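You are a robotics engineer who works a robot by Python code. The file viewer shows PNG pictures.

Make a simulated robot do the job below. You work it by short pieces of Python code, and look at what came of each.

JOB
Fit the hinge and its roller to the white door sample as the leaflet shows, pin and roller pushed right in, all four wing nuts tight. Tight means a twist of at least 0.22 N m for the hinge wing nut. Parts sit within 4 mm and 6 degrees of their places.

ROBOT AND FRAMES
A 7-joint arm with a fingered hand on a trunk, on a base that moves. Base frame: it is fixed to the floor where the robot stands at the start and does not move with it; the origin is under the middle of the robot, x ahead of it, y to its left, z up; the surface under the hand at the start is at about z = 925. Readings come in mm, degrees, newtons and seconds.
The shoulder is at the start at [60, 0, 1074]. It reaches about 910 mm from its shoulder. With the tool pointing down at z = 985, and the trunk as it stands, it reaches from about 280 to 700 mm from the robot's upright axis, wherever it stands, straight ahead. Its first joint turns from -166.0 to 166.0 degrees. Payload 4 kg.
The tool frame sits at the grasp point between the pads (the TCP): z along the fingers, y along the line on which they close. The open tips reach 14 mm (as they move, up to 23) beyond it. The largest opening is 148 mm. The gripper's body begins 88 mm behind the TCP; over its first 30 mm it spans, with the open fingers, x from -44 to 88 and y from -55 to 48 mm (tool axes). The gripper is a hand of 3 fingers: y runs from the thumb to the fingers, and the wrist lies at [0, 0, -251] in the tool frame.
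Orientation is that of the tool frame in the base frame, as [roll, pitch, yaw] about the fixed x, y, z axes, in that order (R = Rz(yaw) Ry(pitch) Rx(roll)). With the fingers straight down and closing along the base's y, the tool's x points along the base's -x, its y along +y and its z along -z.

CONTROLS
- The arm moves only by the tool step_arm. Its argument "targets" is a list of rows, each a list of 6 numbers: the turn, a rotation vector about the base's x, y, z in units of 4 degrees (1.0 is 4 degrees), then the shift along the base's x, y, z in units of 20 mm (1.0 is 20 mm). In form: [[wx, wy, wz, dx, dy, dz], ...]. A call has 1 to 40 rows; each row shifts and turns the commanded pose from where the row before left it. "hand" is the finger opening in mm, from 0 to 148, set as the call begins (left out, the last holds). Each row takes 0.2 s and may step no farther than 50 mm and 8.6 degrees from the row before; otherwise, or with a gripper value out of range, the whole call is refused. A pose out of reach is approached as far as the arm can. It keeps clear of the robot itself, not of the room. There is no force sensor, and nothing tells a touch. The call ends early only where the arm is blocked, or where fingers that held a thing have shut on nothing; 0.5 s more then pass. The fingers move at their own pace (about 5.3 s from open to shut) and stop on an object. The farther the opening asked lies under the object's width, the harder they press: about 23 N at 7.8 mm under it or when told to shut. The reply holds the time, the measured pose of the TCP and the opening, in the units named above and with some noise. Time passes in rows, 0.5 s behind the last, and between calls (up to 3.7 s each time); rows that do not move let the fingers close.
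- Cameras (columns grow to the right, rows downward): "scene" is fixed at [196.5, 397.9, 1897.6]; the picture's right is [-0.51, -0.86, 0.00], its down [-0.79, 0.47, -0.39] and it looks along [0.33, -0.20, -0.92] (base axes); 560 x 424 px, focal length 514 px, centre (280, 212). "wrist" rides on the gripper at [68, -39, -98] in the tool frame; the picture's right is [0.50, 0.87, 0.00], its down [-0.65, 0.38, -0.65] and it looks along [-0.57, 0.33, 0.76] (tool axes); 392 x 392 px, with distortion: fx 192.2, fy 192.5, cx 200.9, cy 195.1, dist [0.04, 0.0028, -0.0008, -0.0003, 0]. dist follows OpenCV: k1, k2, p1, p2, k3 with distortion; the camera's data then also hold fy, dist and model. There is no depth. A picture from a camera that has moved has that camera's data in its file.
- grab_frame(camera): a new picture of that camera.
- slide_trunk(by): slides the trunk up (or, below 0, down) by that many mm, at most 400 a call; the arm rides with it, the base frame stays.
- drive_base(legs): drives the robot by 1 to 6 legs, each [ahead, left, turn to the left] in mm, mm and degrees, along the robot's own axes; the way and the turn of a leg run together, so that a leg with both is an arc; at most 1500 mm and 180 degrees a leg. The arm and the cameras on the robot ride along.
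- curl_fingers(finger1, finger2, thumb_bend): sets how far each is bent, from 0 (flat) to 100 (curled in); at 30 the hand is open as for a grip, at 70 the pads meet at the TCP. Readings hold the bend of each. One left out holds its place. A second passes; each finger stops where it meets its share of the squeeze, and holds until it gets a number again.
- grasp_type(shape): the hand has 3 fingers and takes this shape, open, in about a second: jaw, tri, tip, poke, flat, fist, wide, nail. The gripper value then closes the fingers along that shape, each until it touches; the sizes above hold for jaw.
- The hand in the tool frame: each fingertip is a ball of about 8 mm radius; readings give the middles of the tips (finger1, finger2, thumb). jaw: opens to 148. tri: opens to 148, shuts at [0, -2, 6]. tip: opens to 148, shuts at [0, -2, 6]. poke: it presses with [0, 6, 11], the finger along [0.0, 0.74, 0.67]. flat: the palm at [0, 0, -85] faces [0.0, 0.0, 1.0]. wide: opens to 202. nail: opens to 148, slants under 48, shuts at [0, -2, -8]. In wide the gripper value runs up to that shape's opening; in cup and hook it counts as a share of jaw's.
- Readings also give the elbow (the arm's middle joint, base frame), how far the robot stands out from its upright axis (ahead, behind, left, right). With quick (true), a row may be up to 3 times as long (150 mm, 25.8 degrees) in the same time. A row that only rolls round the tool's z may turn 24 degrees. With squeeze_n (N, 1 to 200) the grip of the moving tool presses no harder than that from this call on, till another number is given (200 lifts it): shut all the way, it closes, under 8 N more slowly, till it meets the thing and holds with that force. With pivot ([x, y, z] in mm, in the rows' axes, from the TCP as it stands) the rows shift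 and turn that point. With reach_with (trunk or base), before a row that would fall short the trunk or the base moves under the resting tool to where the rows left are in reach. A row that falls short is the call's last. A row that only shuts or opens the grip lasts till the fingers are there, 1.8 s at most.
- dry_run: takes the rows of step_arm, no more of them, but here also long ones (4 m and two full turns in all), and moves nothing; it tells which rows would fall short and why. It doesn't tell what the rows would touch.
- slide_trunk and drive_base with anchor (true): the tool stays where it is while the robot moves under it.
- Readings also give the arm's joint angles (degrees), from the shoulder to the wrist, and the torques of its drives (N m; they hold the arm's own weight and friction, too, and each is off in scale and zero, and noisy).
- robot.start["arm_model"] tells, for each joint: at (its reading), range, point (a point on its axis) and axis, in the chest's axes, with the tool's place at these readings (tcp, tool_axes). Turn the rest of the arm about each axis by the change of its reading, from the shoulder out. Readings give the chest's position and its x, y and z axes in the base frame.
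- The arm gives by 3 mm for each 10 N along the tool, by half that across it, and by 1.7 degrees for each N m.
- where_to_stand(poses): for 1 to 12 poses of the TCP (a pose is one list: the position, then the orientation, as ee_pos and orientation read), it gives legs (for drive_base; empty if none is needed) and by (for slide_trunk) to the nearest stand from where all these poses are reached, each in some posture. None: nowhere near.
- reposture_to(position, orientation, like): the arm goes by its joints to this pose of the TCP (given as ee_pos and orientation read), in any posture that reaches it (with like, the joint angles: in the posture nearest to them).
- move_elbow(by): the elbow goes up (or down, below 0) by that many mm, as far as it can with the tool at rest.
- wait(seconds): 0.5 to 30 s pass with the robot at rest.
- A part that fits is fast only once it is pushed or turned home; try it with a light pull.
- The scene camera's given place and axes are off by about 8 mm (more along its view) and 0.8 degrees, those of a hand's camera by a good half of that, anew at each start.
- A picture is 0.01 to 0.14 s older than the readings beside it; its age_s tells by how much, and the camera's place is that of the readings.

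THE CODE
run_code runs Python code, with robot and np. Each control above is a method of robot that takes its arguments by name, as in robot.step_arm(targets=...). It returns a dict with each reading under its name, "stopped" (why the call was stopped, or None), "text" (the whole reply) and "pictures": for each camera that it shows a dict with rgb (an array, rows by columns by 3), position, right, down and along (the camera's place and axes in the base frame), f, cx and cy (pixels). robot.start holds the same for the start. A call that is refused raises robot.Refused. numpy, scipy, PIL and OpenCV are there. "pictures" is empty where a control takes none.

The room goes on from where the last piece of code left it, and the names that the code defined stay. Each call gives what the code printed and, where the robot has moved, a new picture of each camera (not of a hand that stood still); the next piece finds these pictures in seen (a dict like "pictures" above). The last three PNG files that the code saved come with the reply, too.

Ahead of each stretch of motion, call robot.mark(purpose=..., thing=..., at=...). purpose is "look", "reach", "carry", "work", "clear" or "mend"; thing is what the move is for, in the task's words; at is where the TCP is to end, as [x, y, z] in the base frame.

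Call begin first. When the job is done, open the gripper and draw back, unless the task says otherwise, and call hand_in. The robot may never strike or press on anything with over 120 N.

Request:
begin()

```text
The code runs in /workdir/runs/start0.
time: 0.0
ee_pos: [395.6, 14.1, 1171.9]
orientation: [-179.9, 0.0, -180.0]
finger_gap: 148.1
shape: jaw
bend: [30.0, 30.0, 30.0]
fingertips: [[71.6, 40.6, 5.5], [-70.8, 40.9, 6.1], [-0.3, -81.9, 6.2]]
joint angles: [-8.2, -4.4, -5.5, 98.9, -0.4, 85.5, -87.2]
joint torques: [-0.34, -9.6, 0.18, -7.02, 0.02, -0.06, -0.05]
elbow: [72.2, -1.3, 1410.6]
trunk travel left (down, up): [-509.0, 81.0]
robot x, y, heading: [-4.0, 0.8, -0.0]
stands out: [478.0, 285.0, 329.0, 261.0]
chest position: [0.4, 0.2, 1073.7]
chest axes: [[1.0, 0.0, 0.0], [0.0, 1.0, -0.0001], [0.0, 0.0001, 1.0]]
at 0 s; pictures: scene, wrist
```

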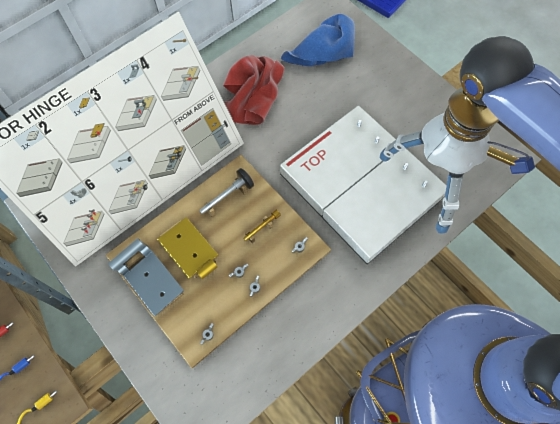

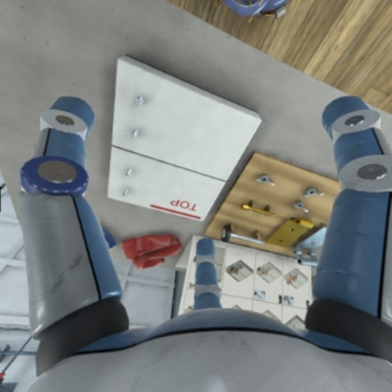

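```python
from PIL import Image
import cv2
print(robot.start.keys())
print(robot.start['arm_model'])
for k,p in robot.start['pictures'].items():
    print(k,{a:b for a,b in p.items() if a!='rgb'})
def crop(im,box,s,name):
    I=Image.fromarray(np.asarray(im).clip(0,255).astype(np.uint8)).crop(box)
    I=I.resize((int(I.width*s),int(I.height*s)),Image.LANCZOS); I.save(name)
fr=[robot.grab_frame(camera='scene') for i in range(12)]
print(fr[0].keys())
S0=np.mean([f['pictures']['scene']['rgb'].astype(float) for f in fr],0)
crop(S0,(0,0,260,280),4.5,'a.png')
crop(S0,(90,140,340,380),5,'b.png')
crop(S0,(270,90,470,280),5,'c.png')
```

```text
dict_keys(['stopped', 'text', 'time', 'ee_pos', 'orientation', 'finger_gap', 'shape', 'bend', 'fingertips', 'joint angles', 'joint torques', 'elbow', 'trunk travel left (down, up)', 'robot x, y, heading', 'stands out', 'chest position', 'chest axes', 'pictures', 'arm_model'])
{'at': [-8.24, -4.42, -5.48, 98.9, -0.42, 85.47, -87.24], 'range': [[-164.0, 164.0], [-84.0, 118.0], [-147.0, 147.0], [2.0, 147.0], [-164.0, 164.0], [-115.0, 115.0], [-172.0, 172.0]], 'point': [[60.0, -0.1, -161.7], [60.0, -0.1, 0.2], [52.3, -1.2, 100.9], [70.7, -2.1, 338.6], [176.6, 2.9, 366.9], [395.6, 13.6, 349.6], [395.6, 13.6, 279.6]], 'axis': [[0.0, 0.0001, -1.0], [-0.1433, 0.9897, 0.0001], [-0.0763, -0.0111, 0.997], [-0.0484, 0.9988, 0.0074], [0.9957, 0.0489, -0.0785], [-0.049, 0.9988, 0.0001], [0.0005, 0.0001, -1.0]], 'slides': [False, False, False, False, False, False, False], 'tcp': [395.7, 13.6, 98.9], 'tool_axes': [[-1.0, -0.0008, -0.0005], [-0.0008, 1.0, 0.0001], [0.0005, 0.0001, -1.0]]}
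scene {'position': array([ 196.5,  397.9, 1897.6]), 'right': array([-0.5133, -0.8582,  0.    ]), 'down': array([-0.7907,  0.473 , -0.3887]), 'along': array([ 0.3336, -0.1995, -0.9214]), 'f': 513.9, 'cx': 280.0, 'cy': 212.0, 'age_s': 0.091}
wrist {'position': array([ 328.4,  -24.3, 1271.5]), 'right': array([-0.501 ,  0.8654, -0.0009]), 'down': array([0.6546, 0.3797, 0.6537]), 'along': array([ 0.5661,  0.3269, -0.7567]), 'f': 192.2, 'cx': 200.9, 'cy': 195.1, 'fy': 192.5, 'dist': array([ 0.04  ,  0.0028, -0.0008, -0.0003,  0.    ]), 'model': 'radial', 'age_s': 0.071}
dict_keys(['stopped', 'text', 'taken', 'pictures'])
at 0 s; pictures: a.png, b.png, c.png
```

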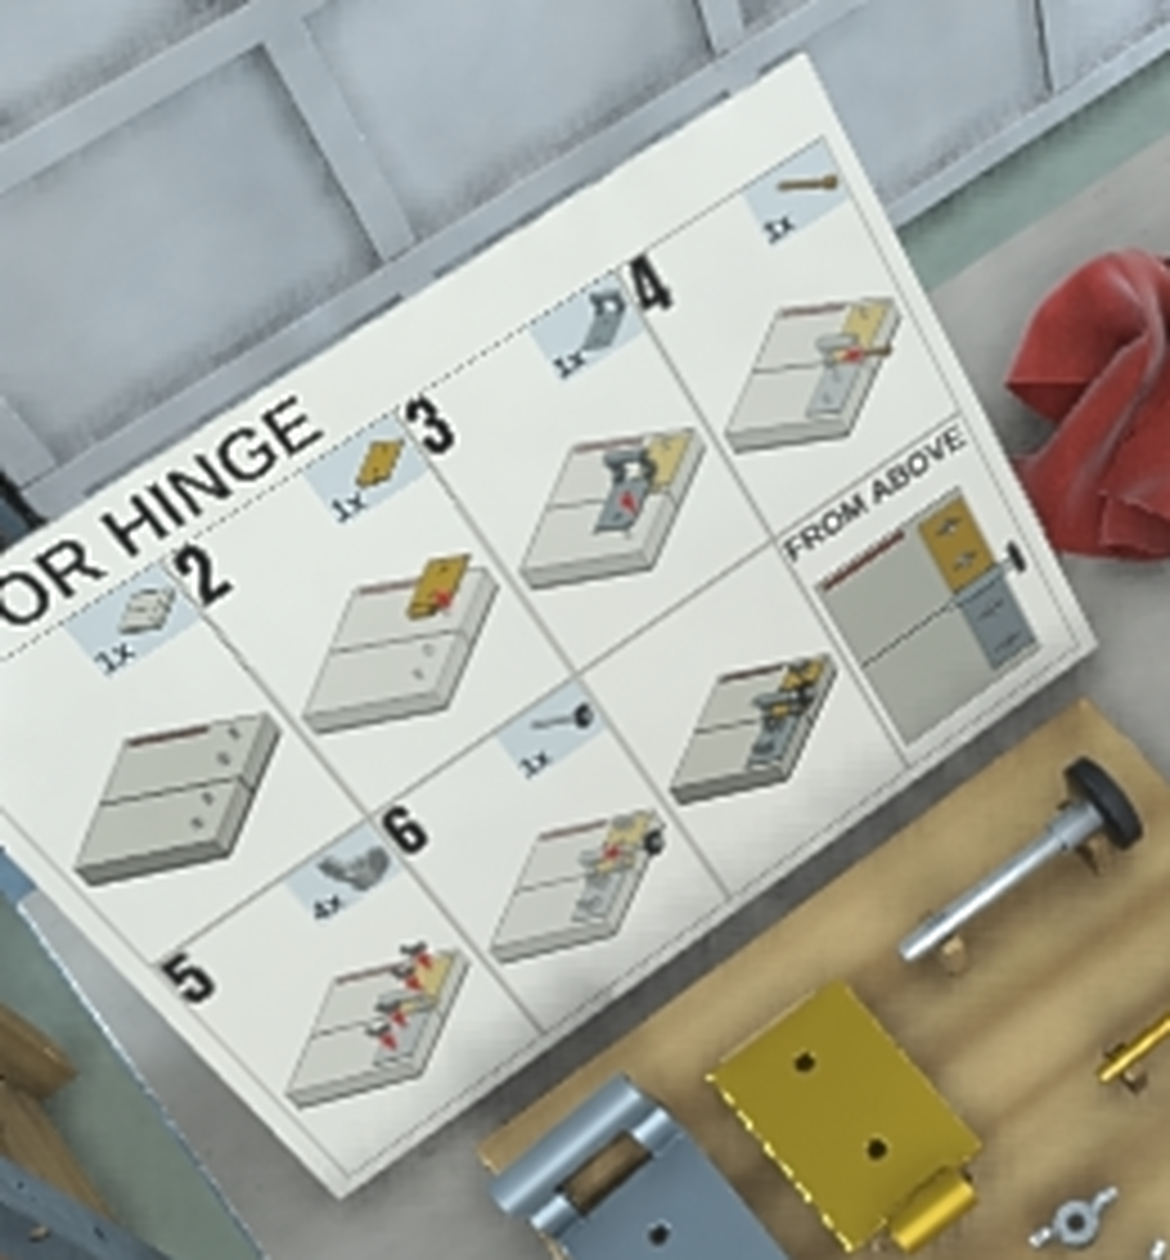

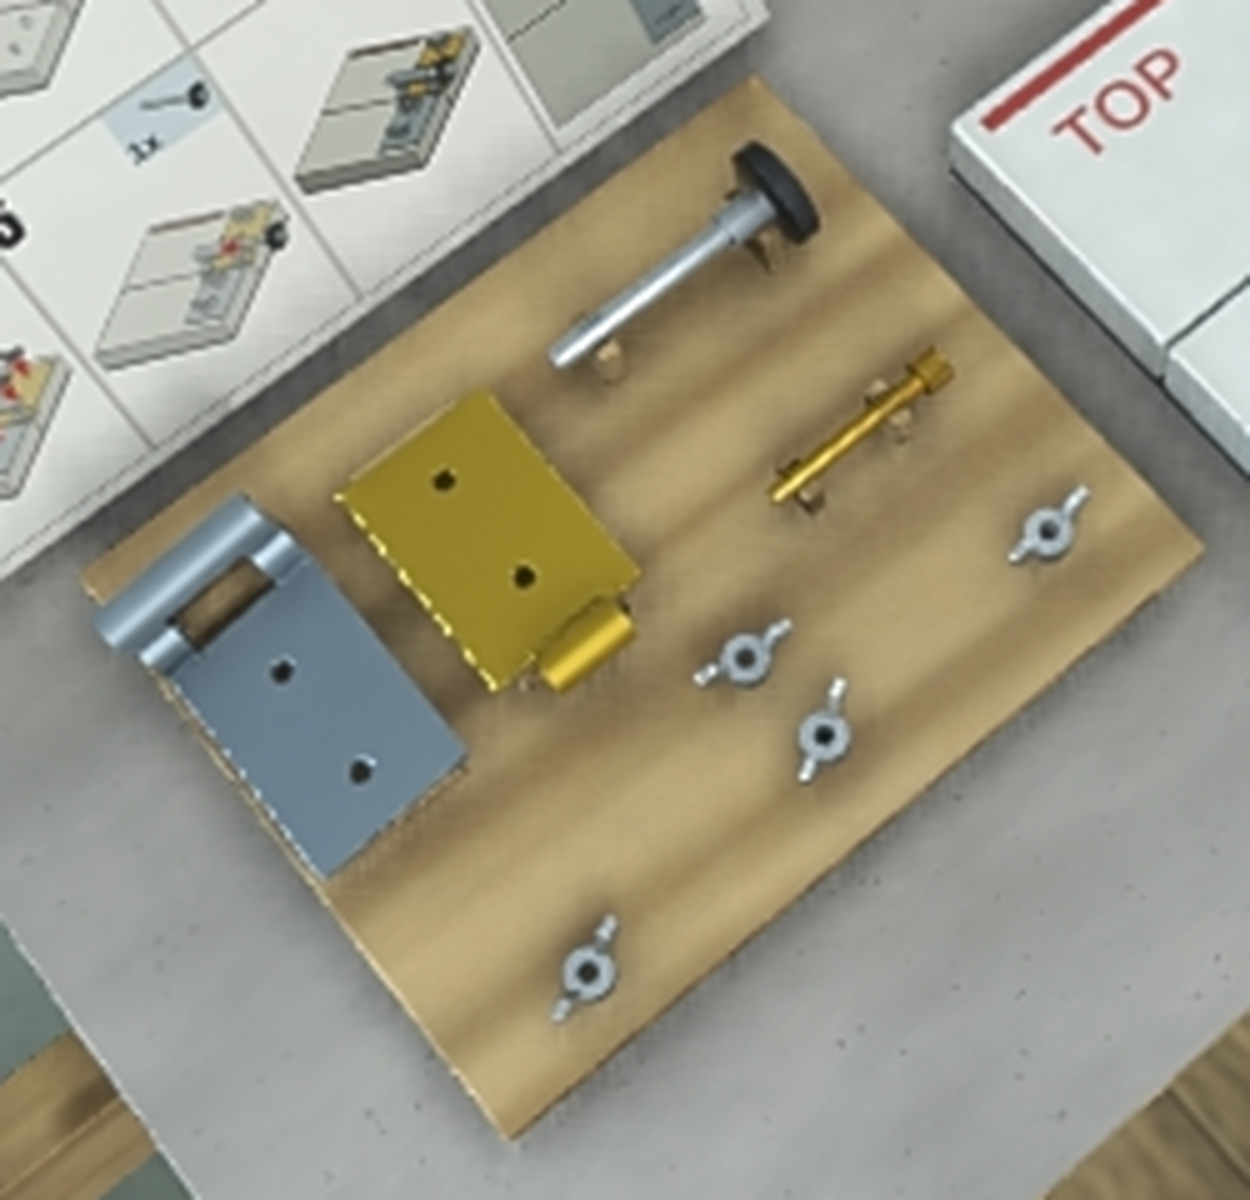

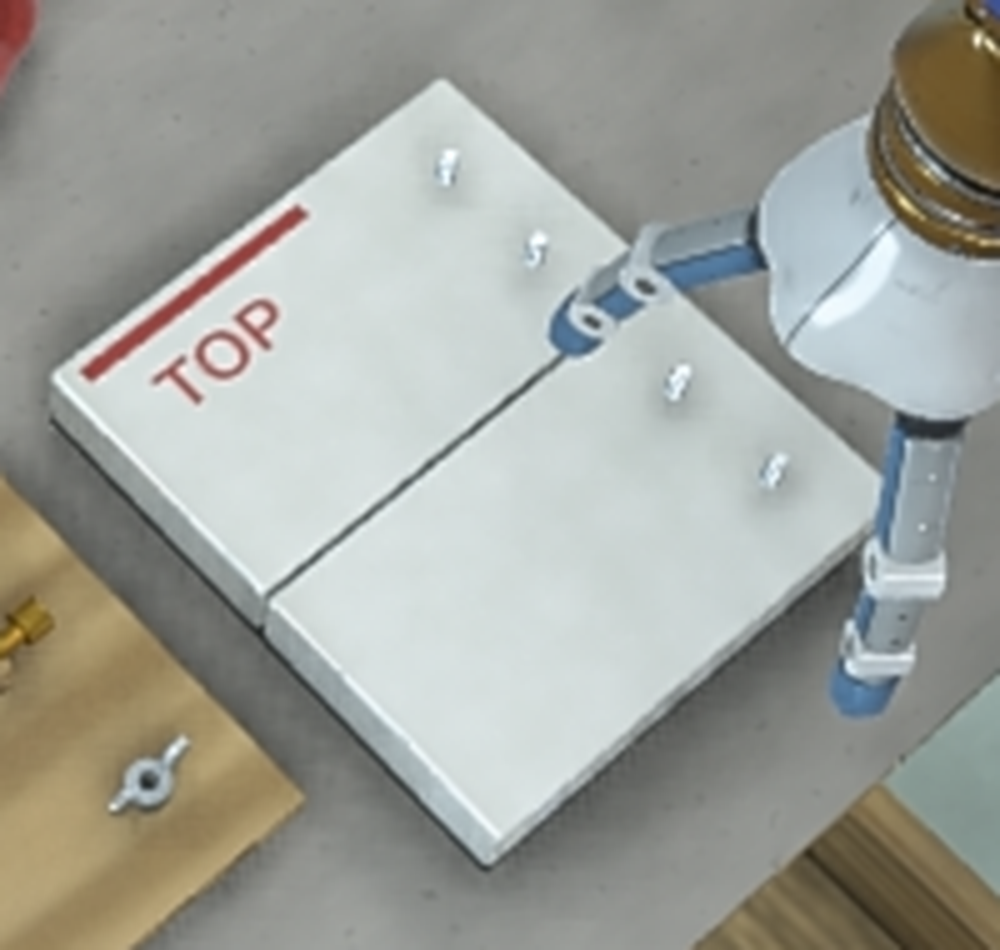

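```python
SC={a:b for a,b in robot.start['pictures']['scene'].items()}
SC['rgb']=S0
def grab(cam,n=8):
    fr=[robot.grab_frame(camera=cam)['pictures'][cam] for i in range(n)]
    d=dict(fr[-1]); d['rgb']=np.mean([f['rgb'].astype(float) for f in fr],0)
    for k in ['position','right','down','along']:
        d[k]=np.mean([f[k] for f in fr],0)
    d['sd']=np.std([f['position'] for f in fr],0)
    return d
W0=grab('wrist',12); print(W0['sd'],W0['position'])
print(fr[0]['text'],fr[0]['taken'])
print(np.std([f['pictures']['scene']['rgb'].astype(float) for f in fr],0).mean())
crop(W0['rgb'],(90,40,340,330),4.5,'a.png')
# leaflet
src=np.float32([[803,52],[1098,642],[342,1197],[175,562]])/4.5-0.5
src=np.float32([[822,137],[1080,640],[545,1035],[175,562]])/4.5-0.5
dst=np.float32([[1560,200],[1560,1000],[420,1000],[420,200]])
H=cv2.getPerspectiveTransform(src,dst)
Image.fromarray(cv2.warpPerspective(S0,H,(1620,1060),flags=cv2.INTER_LANCZOS4).clip(0,255).astype(np.uint8)).save('b.png')
```

```text
[5.68434189e-14 7.10542736e-15 0.00000000e+00] [ 328.4  -24.3 1271.5]
taken 
0.7163706464255023
at 0 s; pictures: a.png, b.png
```

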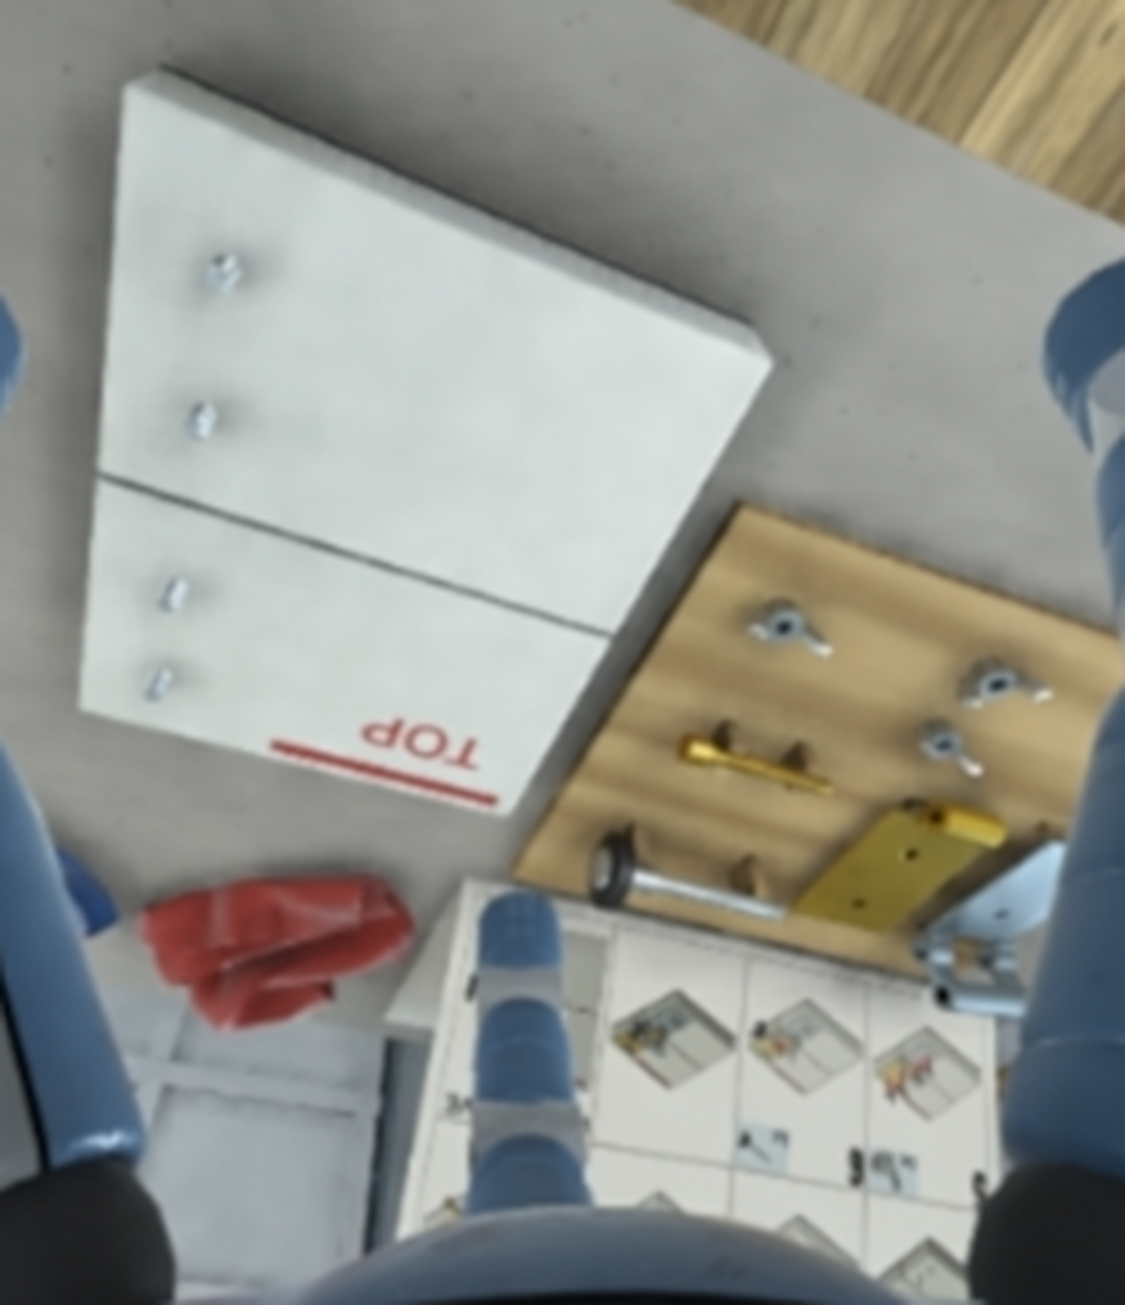

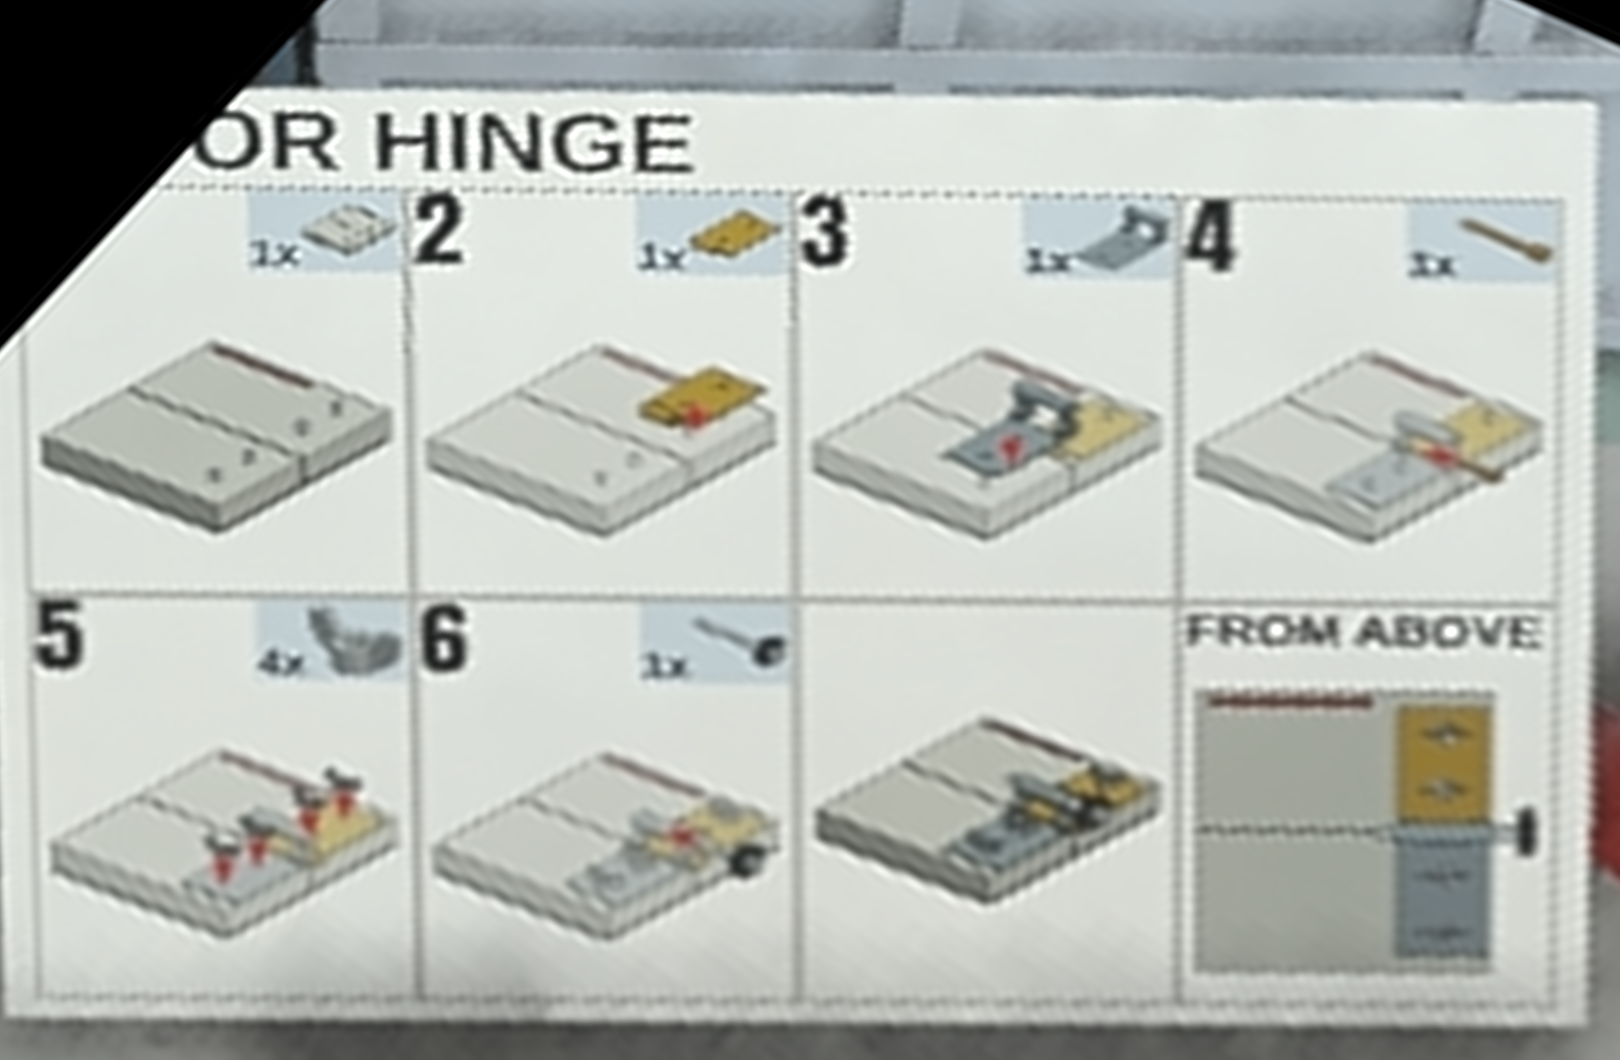

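```python
from scipy.spatial.transform import Rotation as Rot
from scipy.optimize import least_squares
np.set_printoptions(precision=2,suppress=True,linewidth=150)
def camR(c):
    R=np.array([c['right'],c['down'],c['along']]).T
    U,_,Vt=np.linalg.svd(R); return U@Vt
def proj(c,P,R=None,t=None):
    P=np.atleast_2d(np.array(P,float))
    R=camR(c) if R is None else R; t=c['position'] if t is None else t
    q=(P-t)@R; x=q[:,0]/q[:,2]; y=q[:,1]/q[:,2]
    if 'dist' in c:
        k1,k2,p1,p2,k3=c['dist']; r2=x*x+y*y; g=1+k1*r2+k2*r2*r2
        x,y=x*g+2*p1*x*y+p2*(r2+2*x*x), y*g+p1*(r2+2*y*y)+2*p2*x*y
    return np.c_[c['f']*x+c['cx'],c.get('fy',c['f'])*y+c['cy']]
def ray(c,uv):
    xd=(uv[0]-c['cx'])/c['f']; yd=(uv[1]-c['cy'])/c.get('fy',c['f']); x,y=xd,yd
    if 'dist' in c:
        k1,k2,p1,p2,k3=c['dist']
        for i in range(20):
            r2=x*x+y*y; g=1+k1*r2+k2*r2*r2
            x,y=(xd-2*p1*x*y-p2*(r2+2*x*x))/g,(yd-p1*(r2+2*y*y)-2*p2*x*y)/g
    d=camR(c)@np.array([x,y,1]); return d/np.linalg.norm(d)
def onz(c,uv,z):
    d=ray(c,uv); return c['position']+d*(z-c['position'][2])/d[2]
def tri(obs):
    A=np.zeros((3,3));b=np.zeros(3)
    for c,uv in obs:
        d=ray(c,uv);M=np.eye(3)-np.outer(d,d);A+=M;b+=M@c['position']
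    P=np.linalg.solve(A,b)
    return P,[np.linalg.norm(np.cross(P-c['position'],ray(c,uv))).round(1) for c,uv in obs]
sc=lambda x,y:(270+x/5,90+y/5)
sb=lambda x,y:(90+x/5,140+y/5)
wa=lambda x,y:(90+x/4.5,40+y/4.5)
pairs={'dFL':(sc(52,378),wa(508,815)),'dFR':(sc(442,78),wa(80,708)),'dNL':(sc(497,842),wa(772,360)),'seamL':(sc(268,597),wa(612,636)),
'redL':(sc(86,376),wa(497,801)),'redR':(sc(304,210),wa(272,745)),
's1':(sc(448,168),wa(158,684)),'s2':(sc(537,248),wa(173,594)),'s3':(sc(679,382),wa(202,420)),'s4':(sc(774,470),wa(223,273)),
'n1':(sb(1048,531),wa(784,627)),'n2':(sb(745,658),wa(942,745)),'n3':(sb(824,736),wa(998,685)),
'bh1':(sb(444,480),wa(858,904)),'bh2':(sb(524,577),wa(911,854)),'gh1':(sb(282,671),wa(1002,914)),
'pinhead':(sb(932,370),wa(697,750)),'pintip':(sb(772,497),wa(832,787)),'wheel':(sb(778,192),wa(610,870)),'rtip':(sb(553,360),wa(785,912)),'boardNR':(sb(1203,546),wa(743,505))}
for k,(a,b) in pairs.items(): print(k,*tri([(SC,a),(W0,b)]))
```

```text
dFL [615.83 146.17 976.86] [np.float64(1.0), np.float64(1.0)]
dFR [646.62 -60.99 985.01] [np.float64(6.2), np.float64(6.2)]
dNL [367.81 104.61 981.51] [np.float64(5.6), np.float64(5.6)]
seamL [490.26 124.11 982.74] [np.float64(1.2), np.float64(1.2)]
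redL [608.12 134.81 979.  ] [np.float64(1.5), np.float64(1.5)]
redR [623.15  21.79 985.79] [np.float64(3.8), np.float64(3.8)]
s1 [603.91 -34.05 996.23] [np.float64(5.1), np.float64(5.1)]
s2 [ 551.54  -40.91 1002.43] [np.float64(4.9), np.float64(4.9)]
s3 [ 470.29  -48.69 1017.26] [np.float64(2.4), np.float64(2.4)]
s4 [ 420.85  -53.52 1027.73] [np.float64(0.1), np.float64(0.1)]
n1 [458.71 198.44 960.  ] [np.float64(3.4), np.float64(3.4)]
n2 [477.46 322.65 952.3 ] [np.float64(4.2), np.float64(4.2)]
n3 [435.82 312.28 953.83] [np.float64(4.7), np.float64(4.7)]
bh1 [600.66 388.67 948.97] [np.float64(2.5), np.float64(2.5)]
bh2 [549.86 379.93 948.62] [np.float64(3.2), np.float64(3.2)]
gh1 [565.55 476.78 944.6 ] [np.float64(3.5), np.float64(3.5)]
pinhead [533.01 205.07 970.76] [np.float64(1.0), np.float64(1.0)]
pintip [521.63 283.86 966.13] [np.float64(1.8), np.float64(1.8)]
wheel [629.12 219.6  973.3 ] [np.float64(0.3), np.float64(0.3)]
rtip [611.68 330.63 971.07] [np.float64(0.0), np.float64(0.0)]
boardNR [424.92 148.33 950.7 ] [np.float64(3.2), np.float64(3.2)]
at 0 s; pictures: none, as the robot has not moved
```

```python
def adj(c,d):
    c2=dict(c); R=Rot.from_rotvec(np.radians(d[3:6])).as_matrix()@camR(c)
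    c2['position']=c['position']+d[:3]; c2['right'],c2['down'],c2['along']=R.T; return c2
keys=list(pairs)
groups={'door':['dFL','dFR','dNL','seamL','redL','redR'],'s':['s1','s2','s3','s4'],'n':['n1','n2','n3'],'b':['bh1','bh2'],'p':['pinhead','pintip'],'r':['wheel','rtip']}
def res(x):
    s=adj(SC,x[:6]);w=adj(W0,x[6:12]);P=x[12:].reshape(-1,3)
    r=[x[:3]/8,x[3:6]/.8,x[6:9]/4,x[9:12]/.5]
    r.append((proj(s,P)-np.array([pairs[k][0] for k in keys])).ravel()/.5)
    r.append((proj(w,P)-np.array([pairs[k][1] for k in keys])).ravel()/.5)
    for g in groups.values():
        z=P[[keys.index(k) for k in g],2]; r.append((z-z.mean())/.5)
    return np.concatenate(r)
x0=np.r_[np.zeros(12),np.ravel([tri([(SC,a),(W0,b)])[0] for a,b in pairs.values()])]
o=least_squares(res,x0);print(o.cost,o.x[:12])
for k,p in zip(keys,o.x[12:].reshape(-1,3)):print(k,p)
SCa=adj(SC,o.x[:6])
def ortho(c,z,x0,x1,y0,y1,s,name=None,grid=20):
    # up = +x, left = +y
    xs=x1-(np.arange(int((x1-x0)*s))+.5)/s; ys=y1-(np.arange(int((y1-y0)*s))+.5)/s
    X,Y=np.meshgrid(xs,ys,indexing='ij'); uv=proj(c,np.c_[X.ravel(),Y.ravel(),np.full(X.size,z)])-.5
    im=cv2.remap(np.float32(c['rgb']),np.float32(uv[:,0].reshape(X.shape)),np.float32(uv[:,1].reshape(X.shape)),cv2.INTER_CUBIC).clip(0,255).astype(np.uint8)
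    if grid:
        for x in range(int(np.ceil(x0/grid))*grid,int(x1)+1,grid):
            cv2.putText(im,str(x),(2,int((x1-x)*s)+4),0,.4,(255,0,0))
            for y in range(int(np.ceil(y0/grid))*grid,int(y1)+1,grid):
                cv2.drawMarker(im,(int((y1-y)*s),int((x1-x)*s)),(255,0,0),0,5)
        for y in range(int(np.ceil(y0/grid))*grid,int(y1)+1,grid): cv2.putText(im,str(y),(int((y1-y)*s)-12,12),0,.4,(255,0,0))
    if name: Image.fromarray(im).save(name)
    return im
ortho(SCa,950,360,680,140,560,3,'a.png');ortho(SCa,925,100,900,-400,800,1,'b.png',100)
print(robot.where_to_stand(poses=[[575,385,955,180,0,-170],[545,475,955,180,0,-170],[604,-34,1050,180,0,-170],[530,-200,975,180,0,-80],[630,230,1050,180,0,-80]]))
```

```text
6.6137446214997375 [ 2.83  5.88 -3.5   0.85 -0.39 -0.   -0.71 -1.47  0.87  0.01  0.17  0.14]
dFL [635.06 159.77 953.47]
dFR [672.58 -60.09 953.48]
dNL [375.73 117.19 953.43]
seamL [505.95 137.69 953.6 ]
redL [628.26 147.94 953.56]
redR [648.48  27.97 953.61]
s1 [629.24 -31.98 962.96]
s2 [577.22 -40.88 962.98]
s3 [496.11 -53.66 963.02]
s4 [444.24 -62.58 963.  ]
n1 [470.44 215.18 935.39]
n2 [487.33 342.01 935.26]
n3 [444.49 331.67 935.4 ]
bh1 [614.49 409.44 932.38]
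bh2 [561.83 400.5  932.34]
gh1 [577.   498.87 930.54]
pinhead [547.97 221.63 947.85]
pintip [534.03 302.43 947.8 ]
wheel [646.54 235.77 953.65]
rtip [627.15 349.87 953.79]
boardNR [435.85 163.17 922.03]
{'stopped': None, 'text': 'legs: [[225.0, 75.0, 0.0]]\nby: -100.0', 'legs': [[225.0, 75.0, 0.0]], 'by': -100.0, 'pictures': {}}
at 0 s; pictures: scene, wrist, a.png, b.png
```

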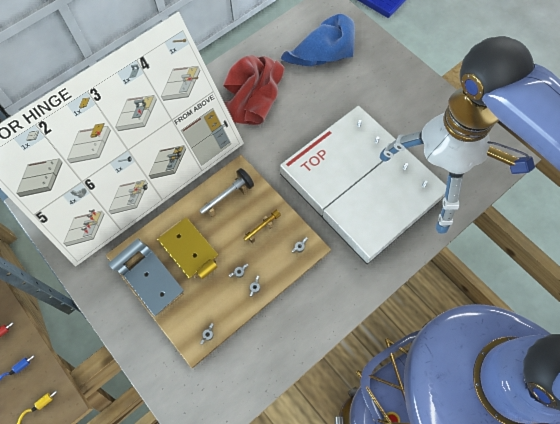

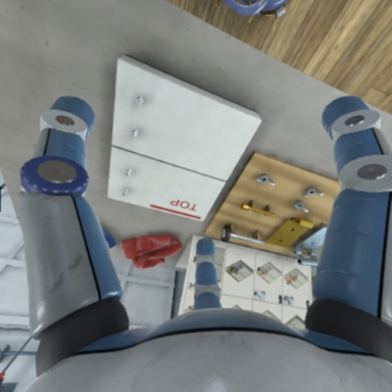

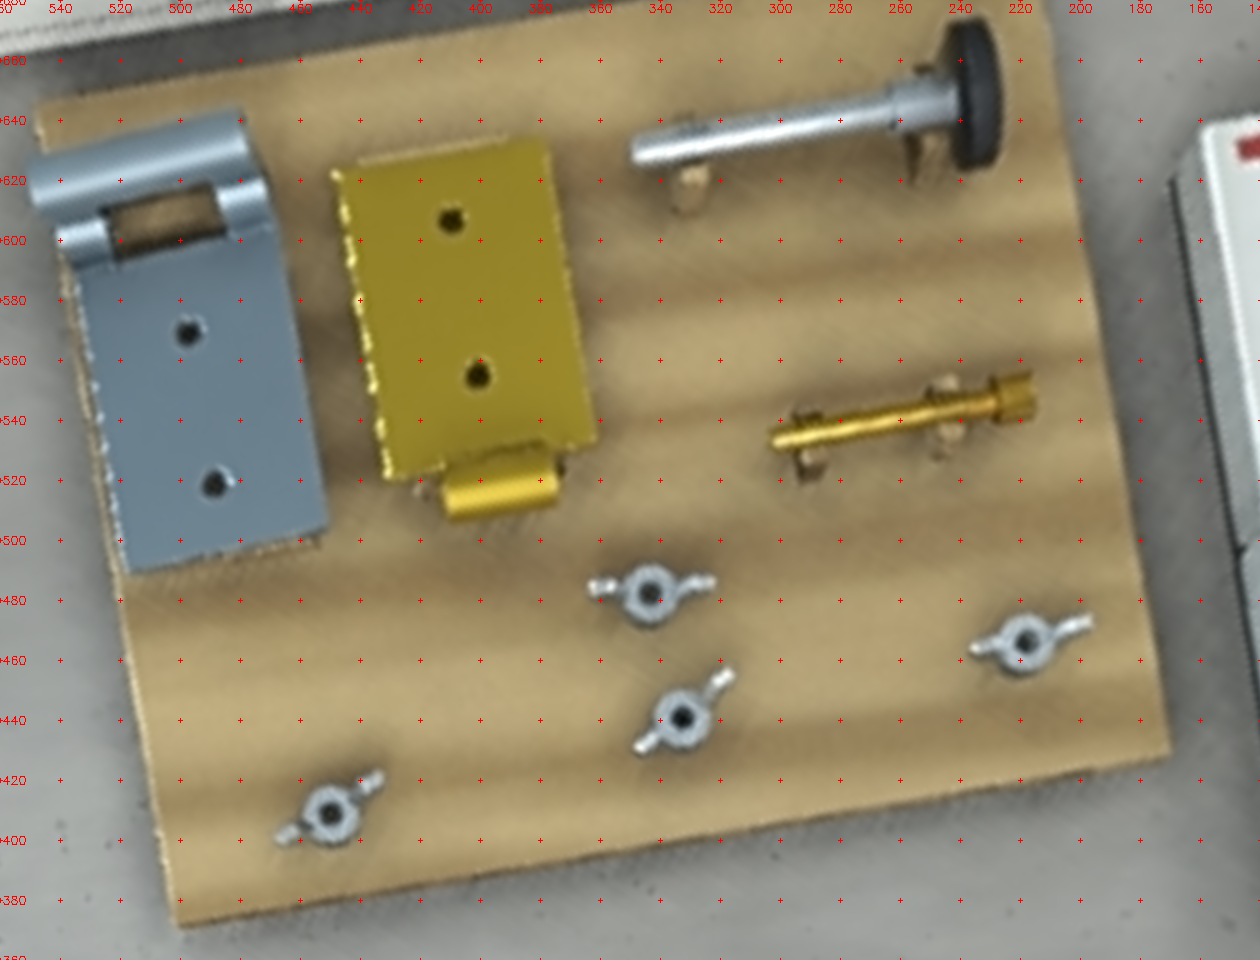

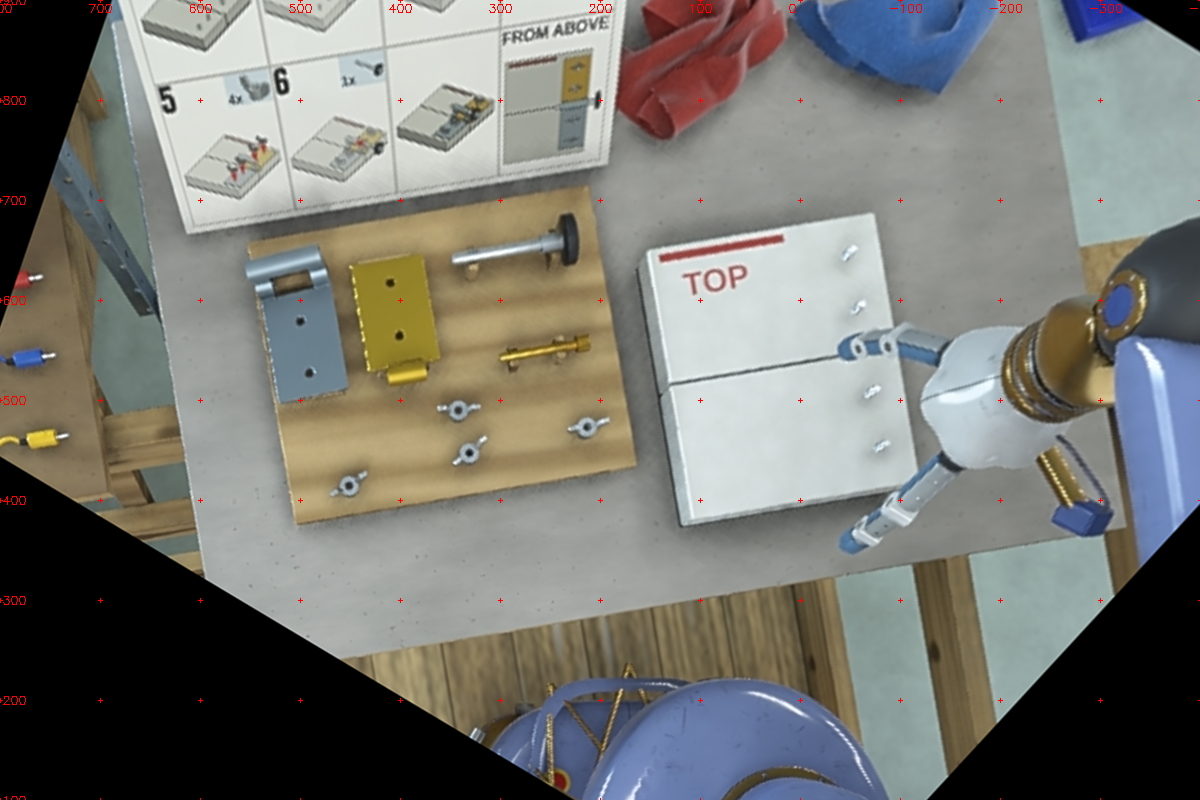

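```python
LOG=[]
def pose(r): return np.array(r['ee_pos'],float),Rot.from_euler('xyz',r['orientation'],degrees=True).as_matrix()
def keep(r):
    global last
    last=r; LOG.append({k:v for k,v in r.items() if k!='pictures'}); return r
keep(robot.start)
V={'w0':W0}; W0['r']=LOG[0]
robot.mark(purpose='reach',thing='brass hinge leaf',at=[415,164,1172])
r=keep(robot.drive_base(legs=[[20,150,0]])); print(r['text'])
V['w1']=grab('wrist'); V['w1']['r']=LOG[-1]; print(V['w1']['sd'],V['w1']['position'])
S1=grab('scene')
```

```text
time: 1.9
ee_pos: [414.3, 164.2, 1172.6]
orientation: [-179.9, 0.0, -179.9]
finger_gap: 148.1
shape: jaw
bend: [30.0, 30.0, 30.0]
fingertips: [[71.6, 40.6, 5.5], [-70.8, 40.9, 6.1], [-0.3, -81.9, 6.2]]
joint angles: [-8.2, -4.4, -5.5, 98.9, -0.4, 85.5, -87.2]
joint torques: [-0.37, -9.5, 0.13, -7.04, 0.05, -0.07, -0.08]
elbow: [91.5, 146.6, 1411.9]
trunk travel left (down, up): [-509.0, 81.0]
robot x, y, heading: [21.4, 148.6, 0.0]
stands out: [478.0, 308.0, 329.0, 271.0]
chest position: [20.1, 149.5, 1073.8]
chest axes: [[1.0, 0.0014, 0.0], [-0.0014, 1.0, 0.0001], [0.0, -0.0001, 1.0]]
[0. 0. 0.] [ 347.6  124.9 1270.5]
at 2 s; pictures: scene, wrist
```

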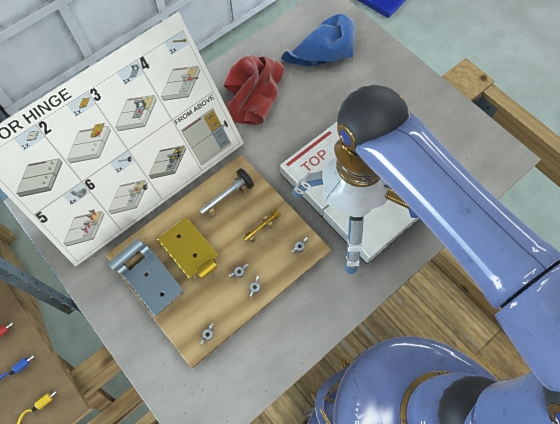

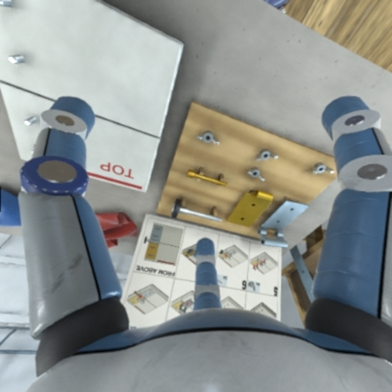

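```python
R0=np.diag([-1.,1,-1])
def Rz(a): return Rot.from_euler('z',a,degrees=True).as_matrix()
def Rv(v): return Rot.from_rotvec(np.radians(v)).as_matrix()
def RY(yaw): return Rz(yaw)@R0
def rv(R): return np.degrees(Rot.from_matrix(R).as_rotvec())
CP,CR=pose(last); CP=np.array([414.9,163.9,1172.4]); CR=RY(0)
def rows_to(wps,v=30,w=7,p0=None,R_0=None,ease=True):
    # wps: list of (pos,R); polyline, eased at both ends
    p=CP.copy() if p0 is None else np.array(p0,float); R=CR.copy() if R_0 is None else R_0
    Ps=[p];Rs=[R];T=[0]
    for q,Q in wps:
        q=np.array(q,float);Q=Rs[-1] if Q is None else Q
        T.append(T[-1]+max(np.linalg.norm(q-Ps[-1])/v,np.linalg.norm(rv(Q@Rs[-1].T))/w,1e-6));Ps.append(q);Rs.append(Q)
    if ease and T[-1]>2:
        n=int(np.ceil(T[-1]))+2; ww=np.ones(n); ww[[0,-1]]=1/3; ww[[1,-2]]=2/3
    else:
        n=max(1,int(np.ceil(T[-1]-1e-6))); ww=np.ones(n)
    ts=np.cumsum(ww)/ww.sum()*T[-1]; rows=[]
    for t in ts:
        i=min(max(np.searchsorted(T,t-1e-9)-1,0),len(T)-2); f=(t-T[i])/(T[i+1]-T[i])
        q=Ps[i]+f*(Ps[i+1]-Ps[i]); Q=Rv(f*rv(Rs[i+1]@Rs[i].T))@Rs[i]
        rows.append(list(map(float,np.r_[rv(Q@R.T)/4,(q-p)/20]))); p,R=q,Q
    return rows
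def show(r):
    p,R=pose(r)
    print('t',r['time'],'stop',r['stopped'],'| pos',p,'err',p-CP,'rerr',rv(R@CR.T),'| gap',r['finger_gap'],'bend',r['bend'],'\n   tips',r['fingertips'],'\n   q',r['joint angles'],'tq',r['joint torques'])
def step(rows,quiet=False,**kw):
    global CP,CR
    r=keep(robot.step_arm(targets=rows,**kw))
    pv=np.array(kw.get('pivot',[0,0,0]),float); pvt=CR.T@pv; q=CP+pv
    for x in rows:
        CR=Rv(np.array(x[:3])*4)@CR; q=q+np.array(x[3:])*20
    CP=q-CR@pvt
    LOG[-1]['CP']=CP.copy();LOG[-1]['CR']=CR.copy()
    if not quiet or r['stopped']: show(r)
    if r['stopped']: print(r['text'])
    return r
def move(wps,v=30,w=7,pad=0,ease=True,**kw):
    return step(rows_to(wps,v,w,ease=ease)+[[0]*6]*pad,**kw)
def snap(name,n=6):
    V[name]=grab('wrist',n); V[name]['r']=LOG[-1]; return V[name]
for p,y in [([560,495,935],9.5),([625,-32,1040],9.5),([565,-220,1020],39.5),([645,260,1030],39.5),([410,450,935],9.5)]:
    print(p,robot.dry_run(targets=rows_to([(p,RY(y))]))['text'])
crop(V['w1']['rgb'],(130,90,350,320),5,'a.png')
```

```text
[560, 495, 935] every row is in reach
fingertips at the last pose, as now bent (base frame): [[483.0, 524.0, 929.0], [623.0, 548.0, 930.0], [574.0, 415.0, 929.0]]
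[625, -32, 1040] every row is in reach
fingertips at the last pose, as now bent (base frame): [[548.0, -3.0, 1035.0], [688.0, 20.0, 1035.0], [639.0, -113.0, 1035.0]]
[565, -220, 1020] every row is in reach
fingertips at the last pose, as now bent (base frame): [[484.0, -234.0, 1014.0], [593.0, -143.0, 1014.0], [617.0, -283.0, 1014.0]]
[645, 260, 1030] every row is in reach
fingertips at the last pose, as now bent (base frame): [[564.0, 246.0, 1025.0], [673.0, 337.0, 1025.0], [697.0, 197.0, 1025.0]]
[410, 450, 935] every row is in reach
fingertips at the last pose, as now bent (base frame): [[333.0, 478.0, 929.0], [473.0, 502.0, 929.0], [423.0, 369.0, 929.0]]
at 2 s; pictures: scene, wrist, a.png
```

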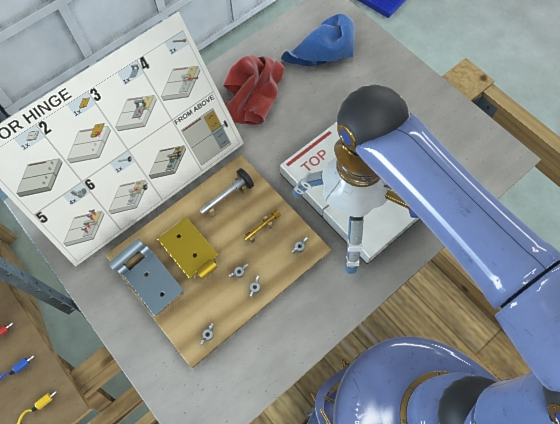

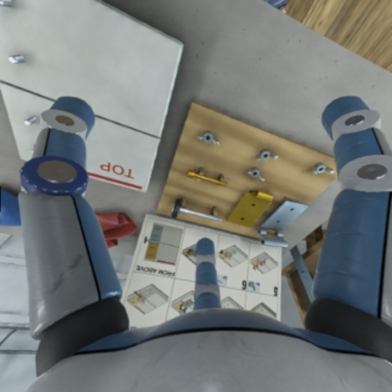

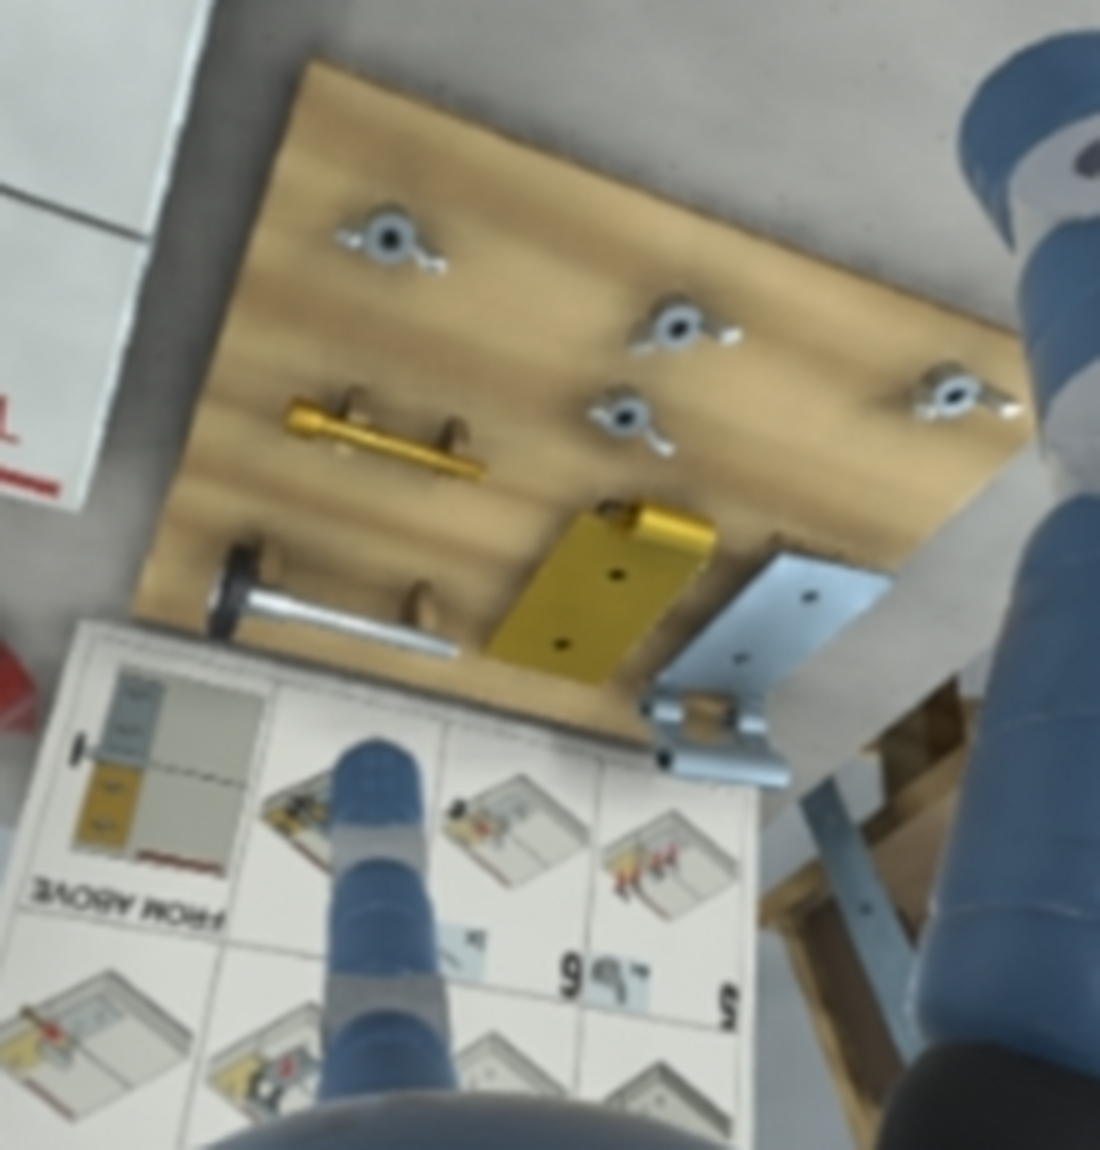

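```python
robot.mark(purpose='reach',thing='brass hinge leaf',at=[575,405,995])
r=move([([520,315,1055],RY(6))],hand=136,pad=1)
snap('w2'); print(V['w2']['position'])
r=move([([572,402,1000],RY(9.5))],pad=1)
snap('w3'); print(V['w3']['position'])
crop(V['w2']['rgb'],(0,0,392,330),3.5,'a.png');crop(V['w3']['rgb'],(0,0,392,330),3.5,'b.png')
```

```text
t 4.3 stop None | pos [ 521.3  316.4 1053.4] err [ 1.3  1.4 -1.6] rerr [ 0.01 -0.1   0.1 ] | gap 135.0 bend [33.0, 33.0, 34.0] 
   tips [[65.6, 37.4, 5.7], [-66.4, 37.9, 5.7], [-0.3, -75.9, 5.1]] 
   q [-18.2, 20.8, 3.2, 88.2, -1.3, 70.9, -74.4] tq [-0.13, -19.06, 0.28, -6.79, 0.1, -0.08, -0.08]
[ 456.5  271.5 1152.2]
t 5.9 stop None | pos [572.4 402.7 999.2] err [ 0.4  0.7 -0.8] rerr [-0.18 -0.13 -0.1 ] | gap 135.0 bend [33.0, 33.0, 34.0] 
   tips [[65.6, 37.4, 5.7], [-66.4, 37.9, 5.7], [-0.3, -75.9, 5.1]] 
   q [-24.2, 37.9, 5.0, 70.5, -3.5, 71.6, -70.0] tq [0.02, -23.81, 0.4, -6.79, 0.09, -0.07, -0.09]
[ 510.9  353.8 1096.9]
at 6 s; pictures: scene, wrist, a.png, b.png
```

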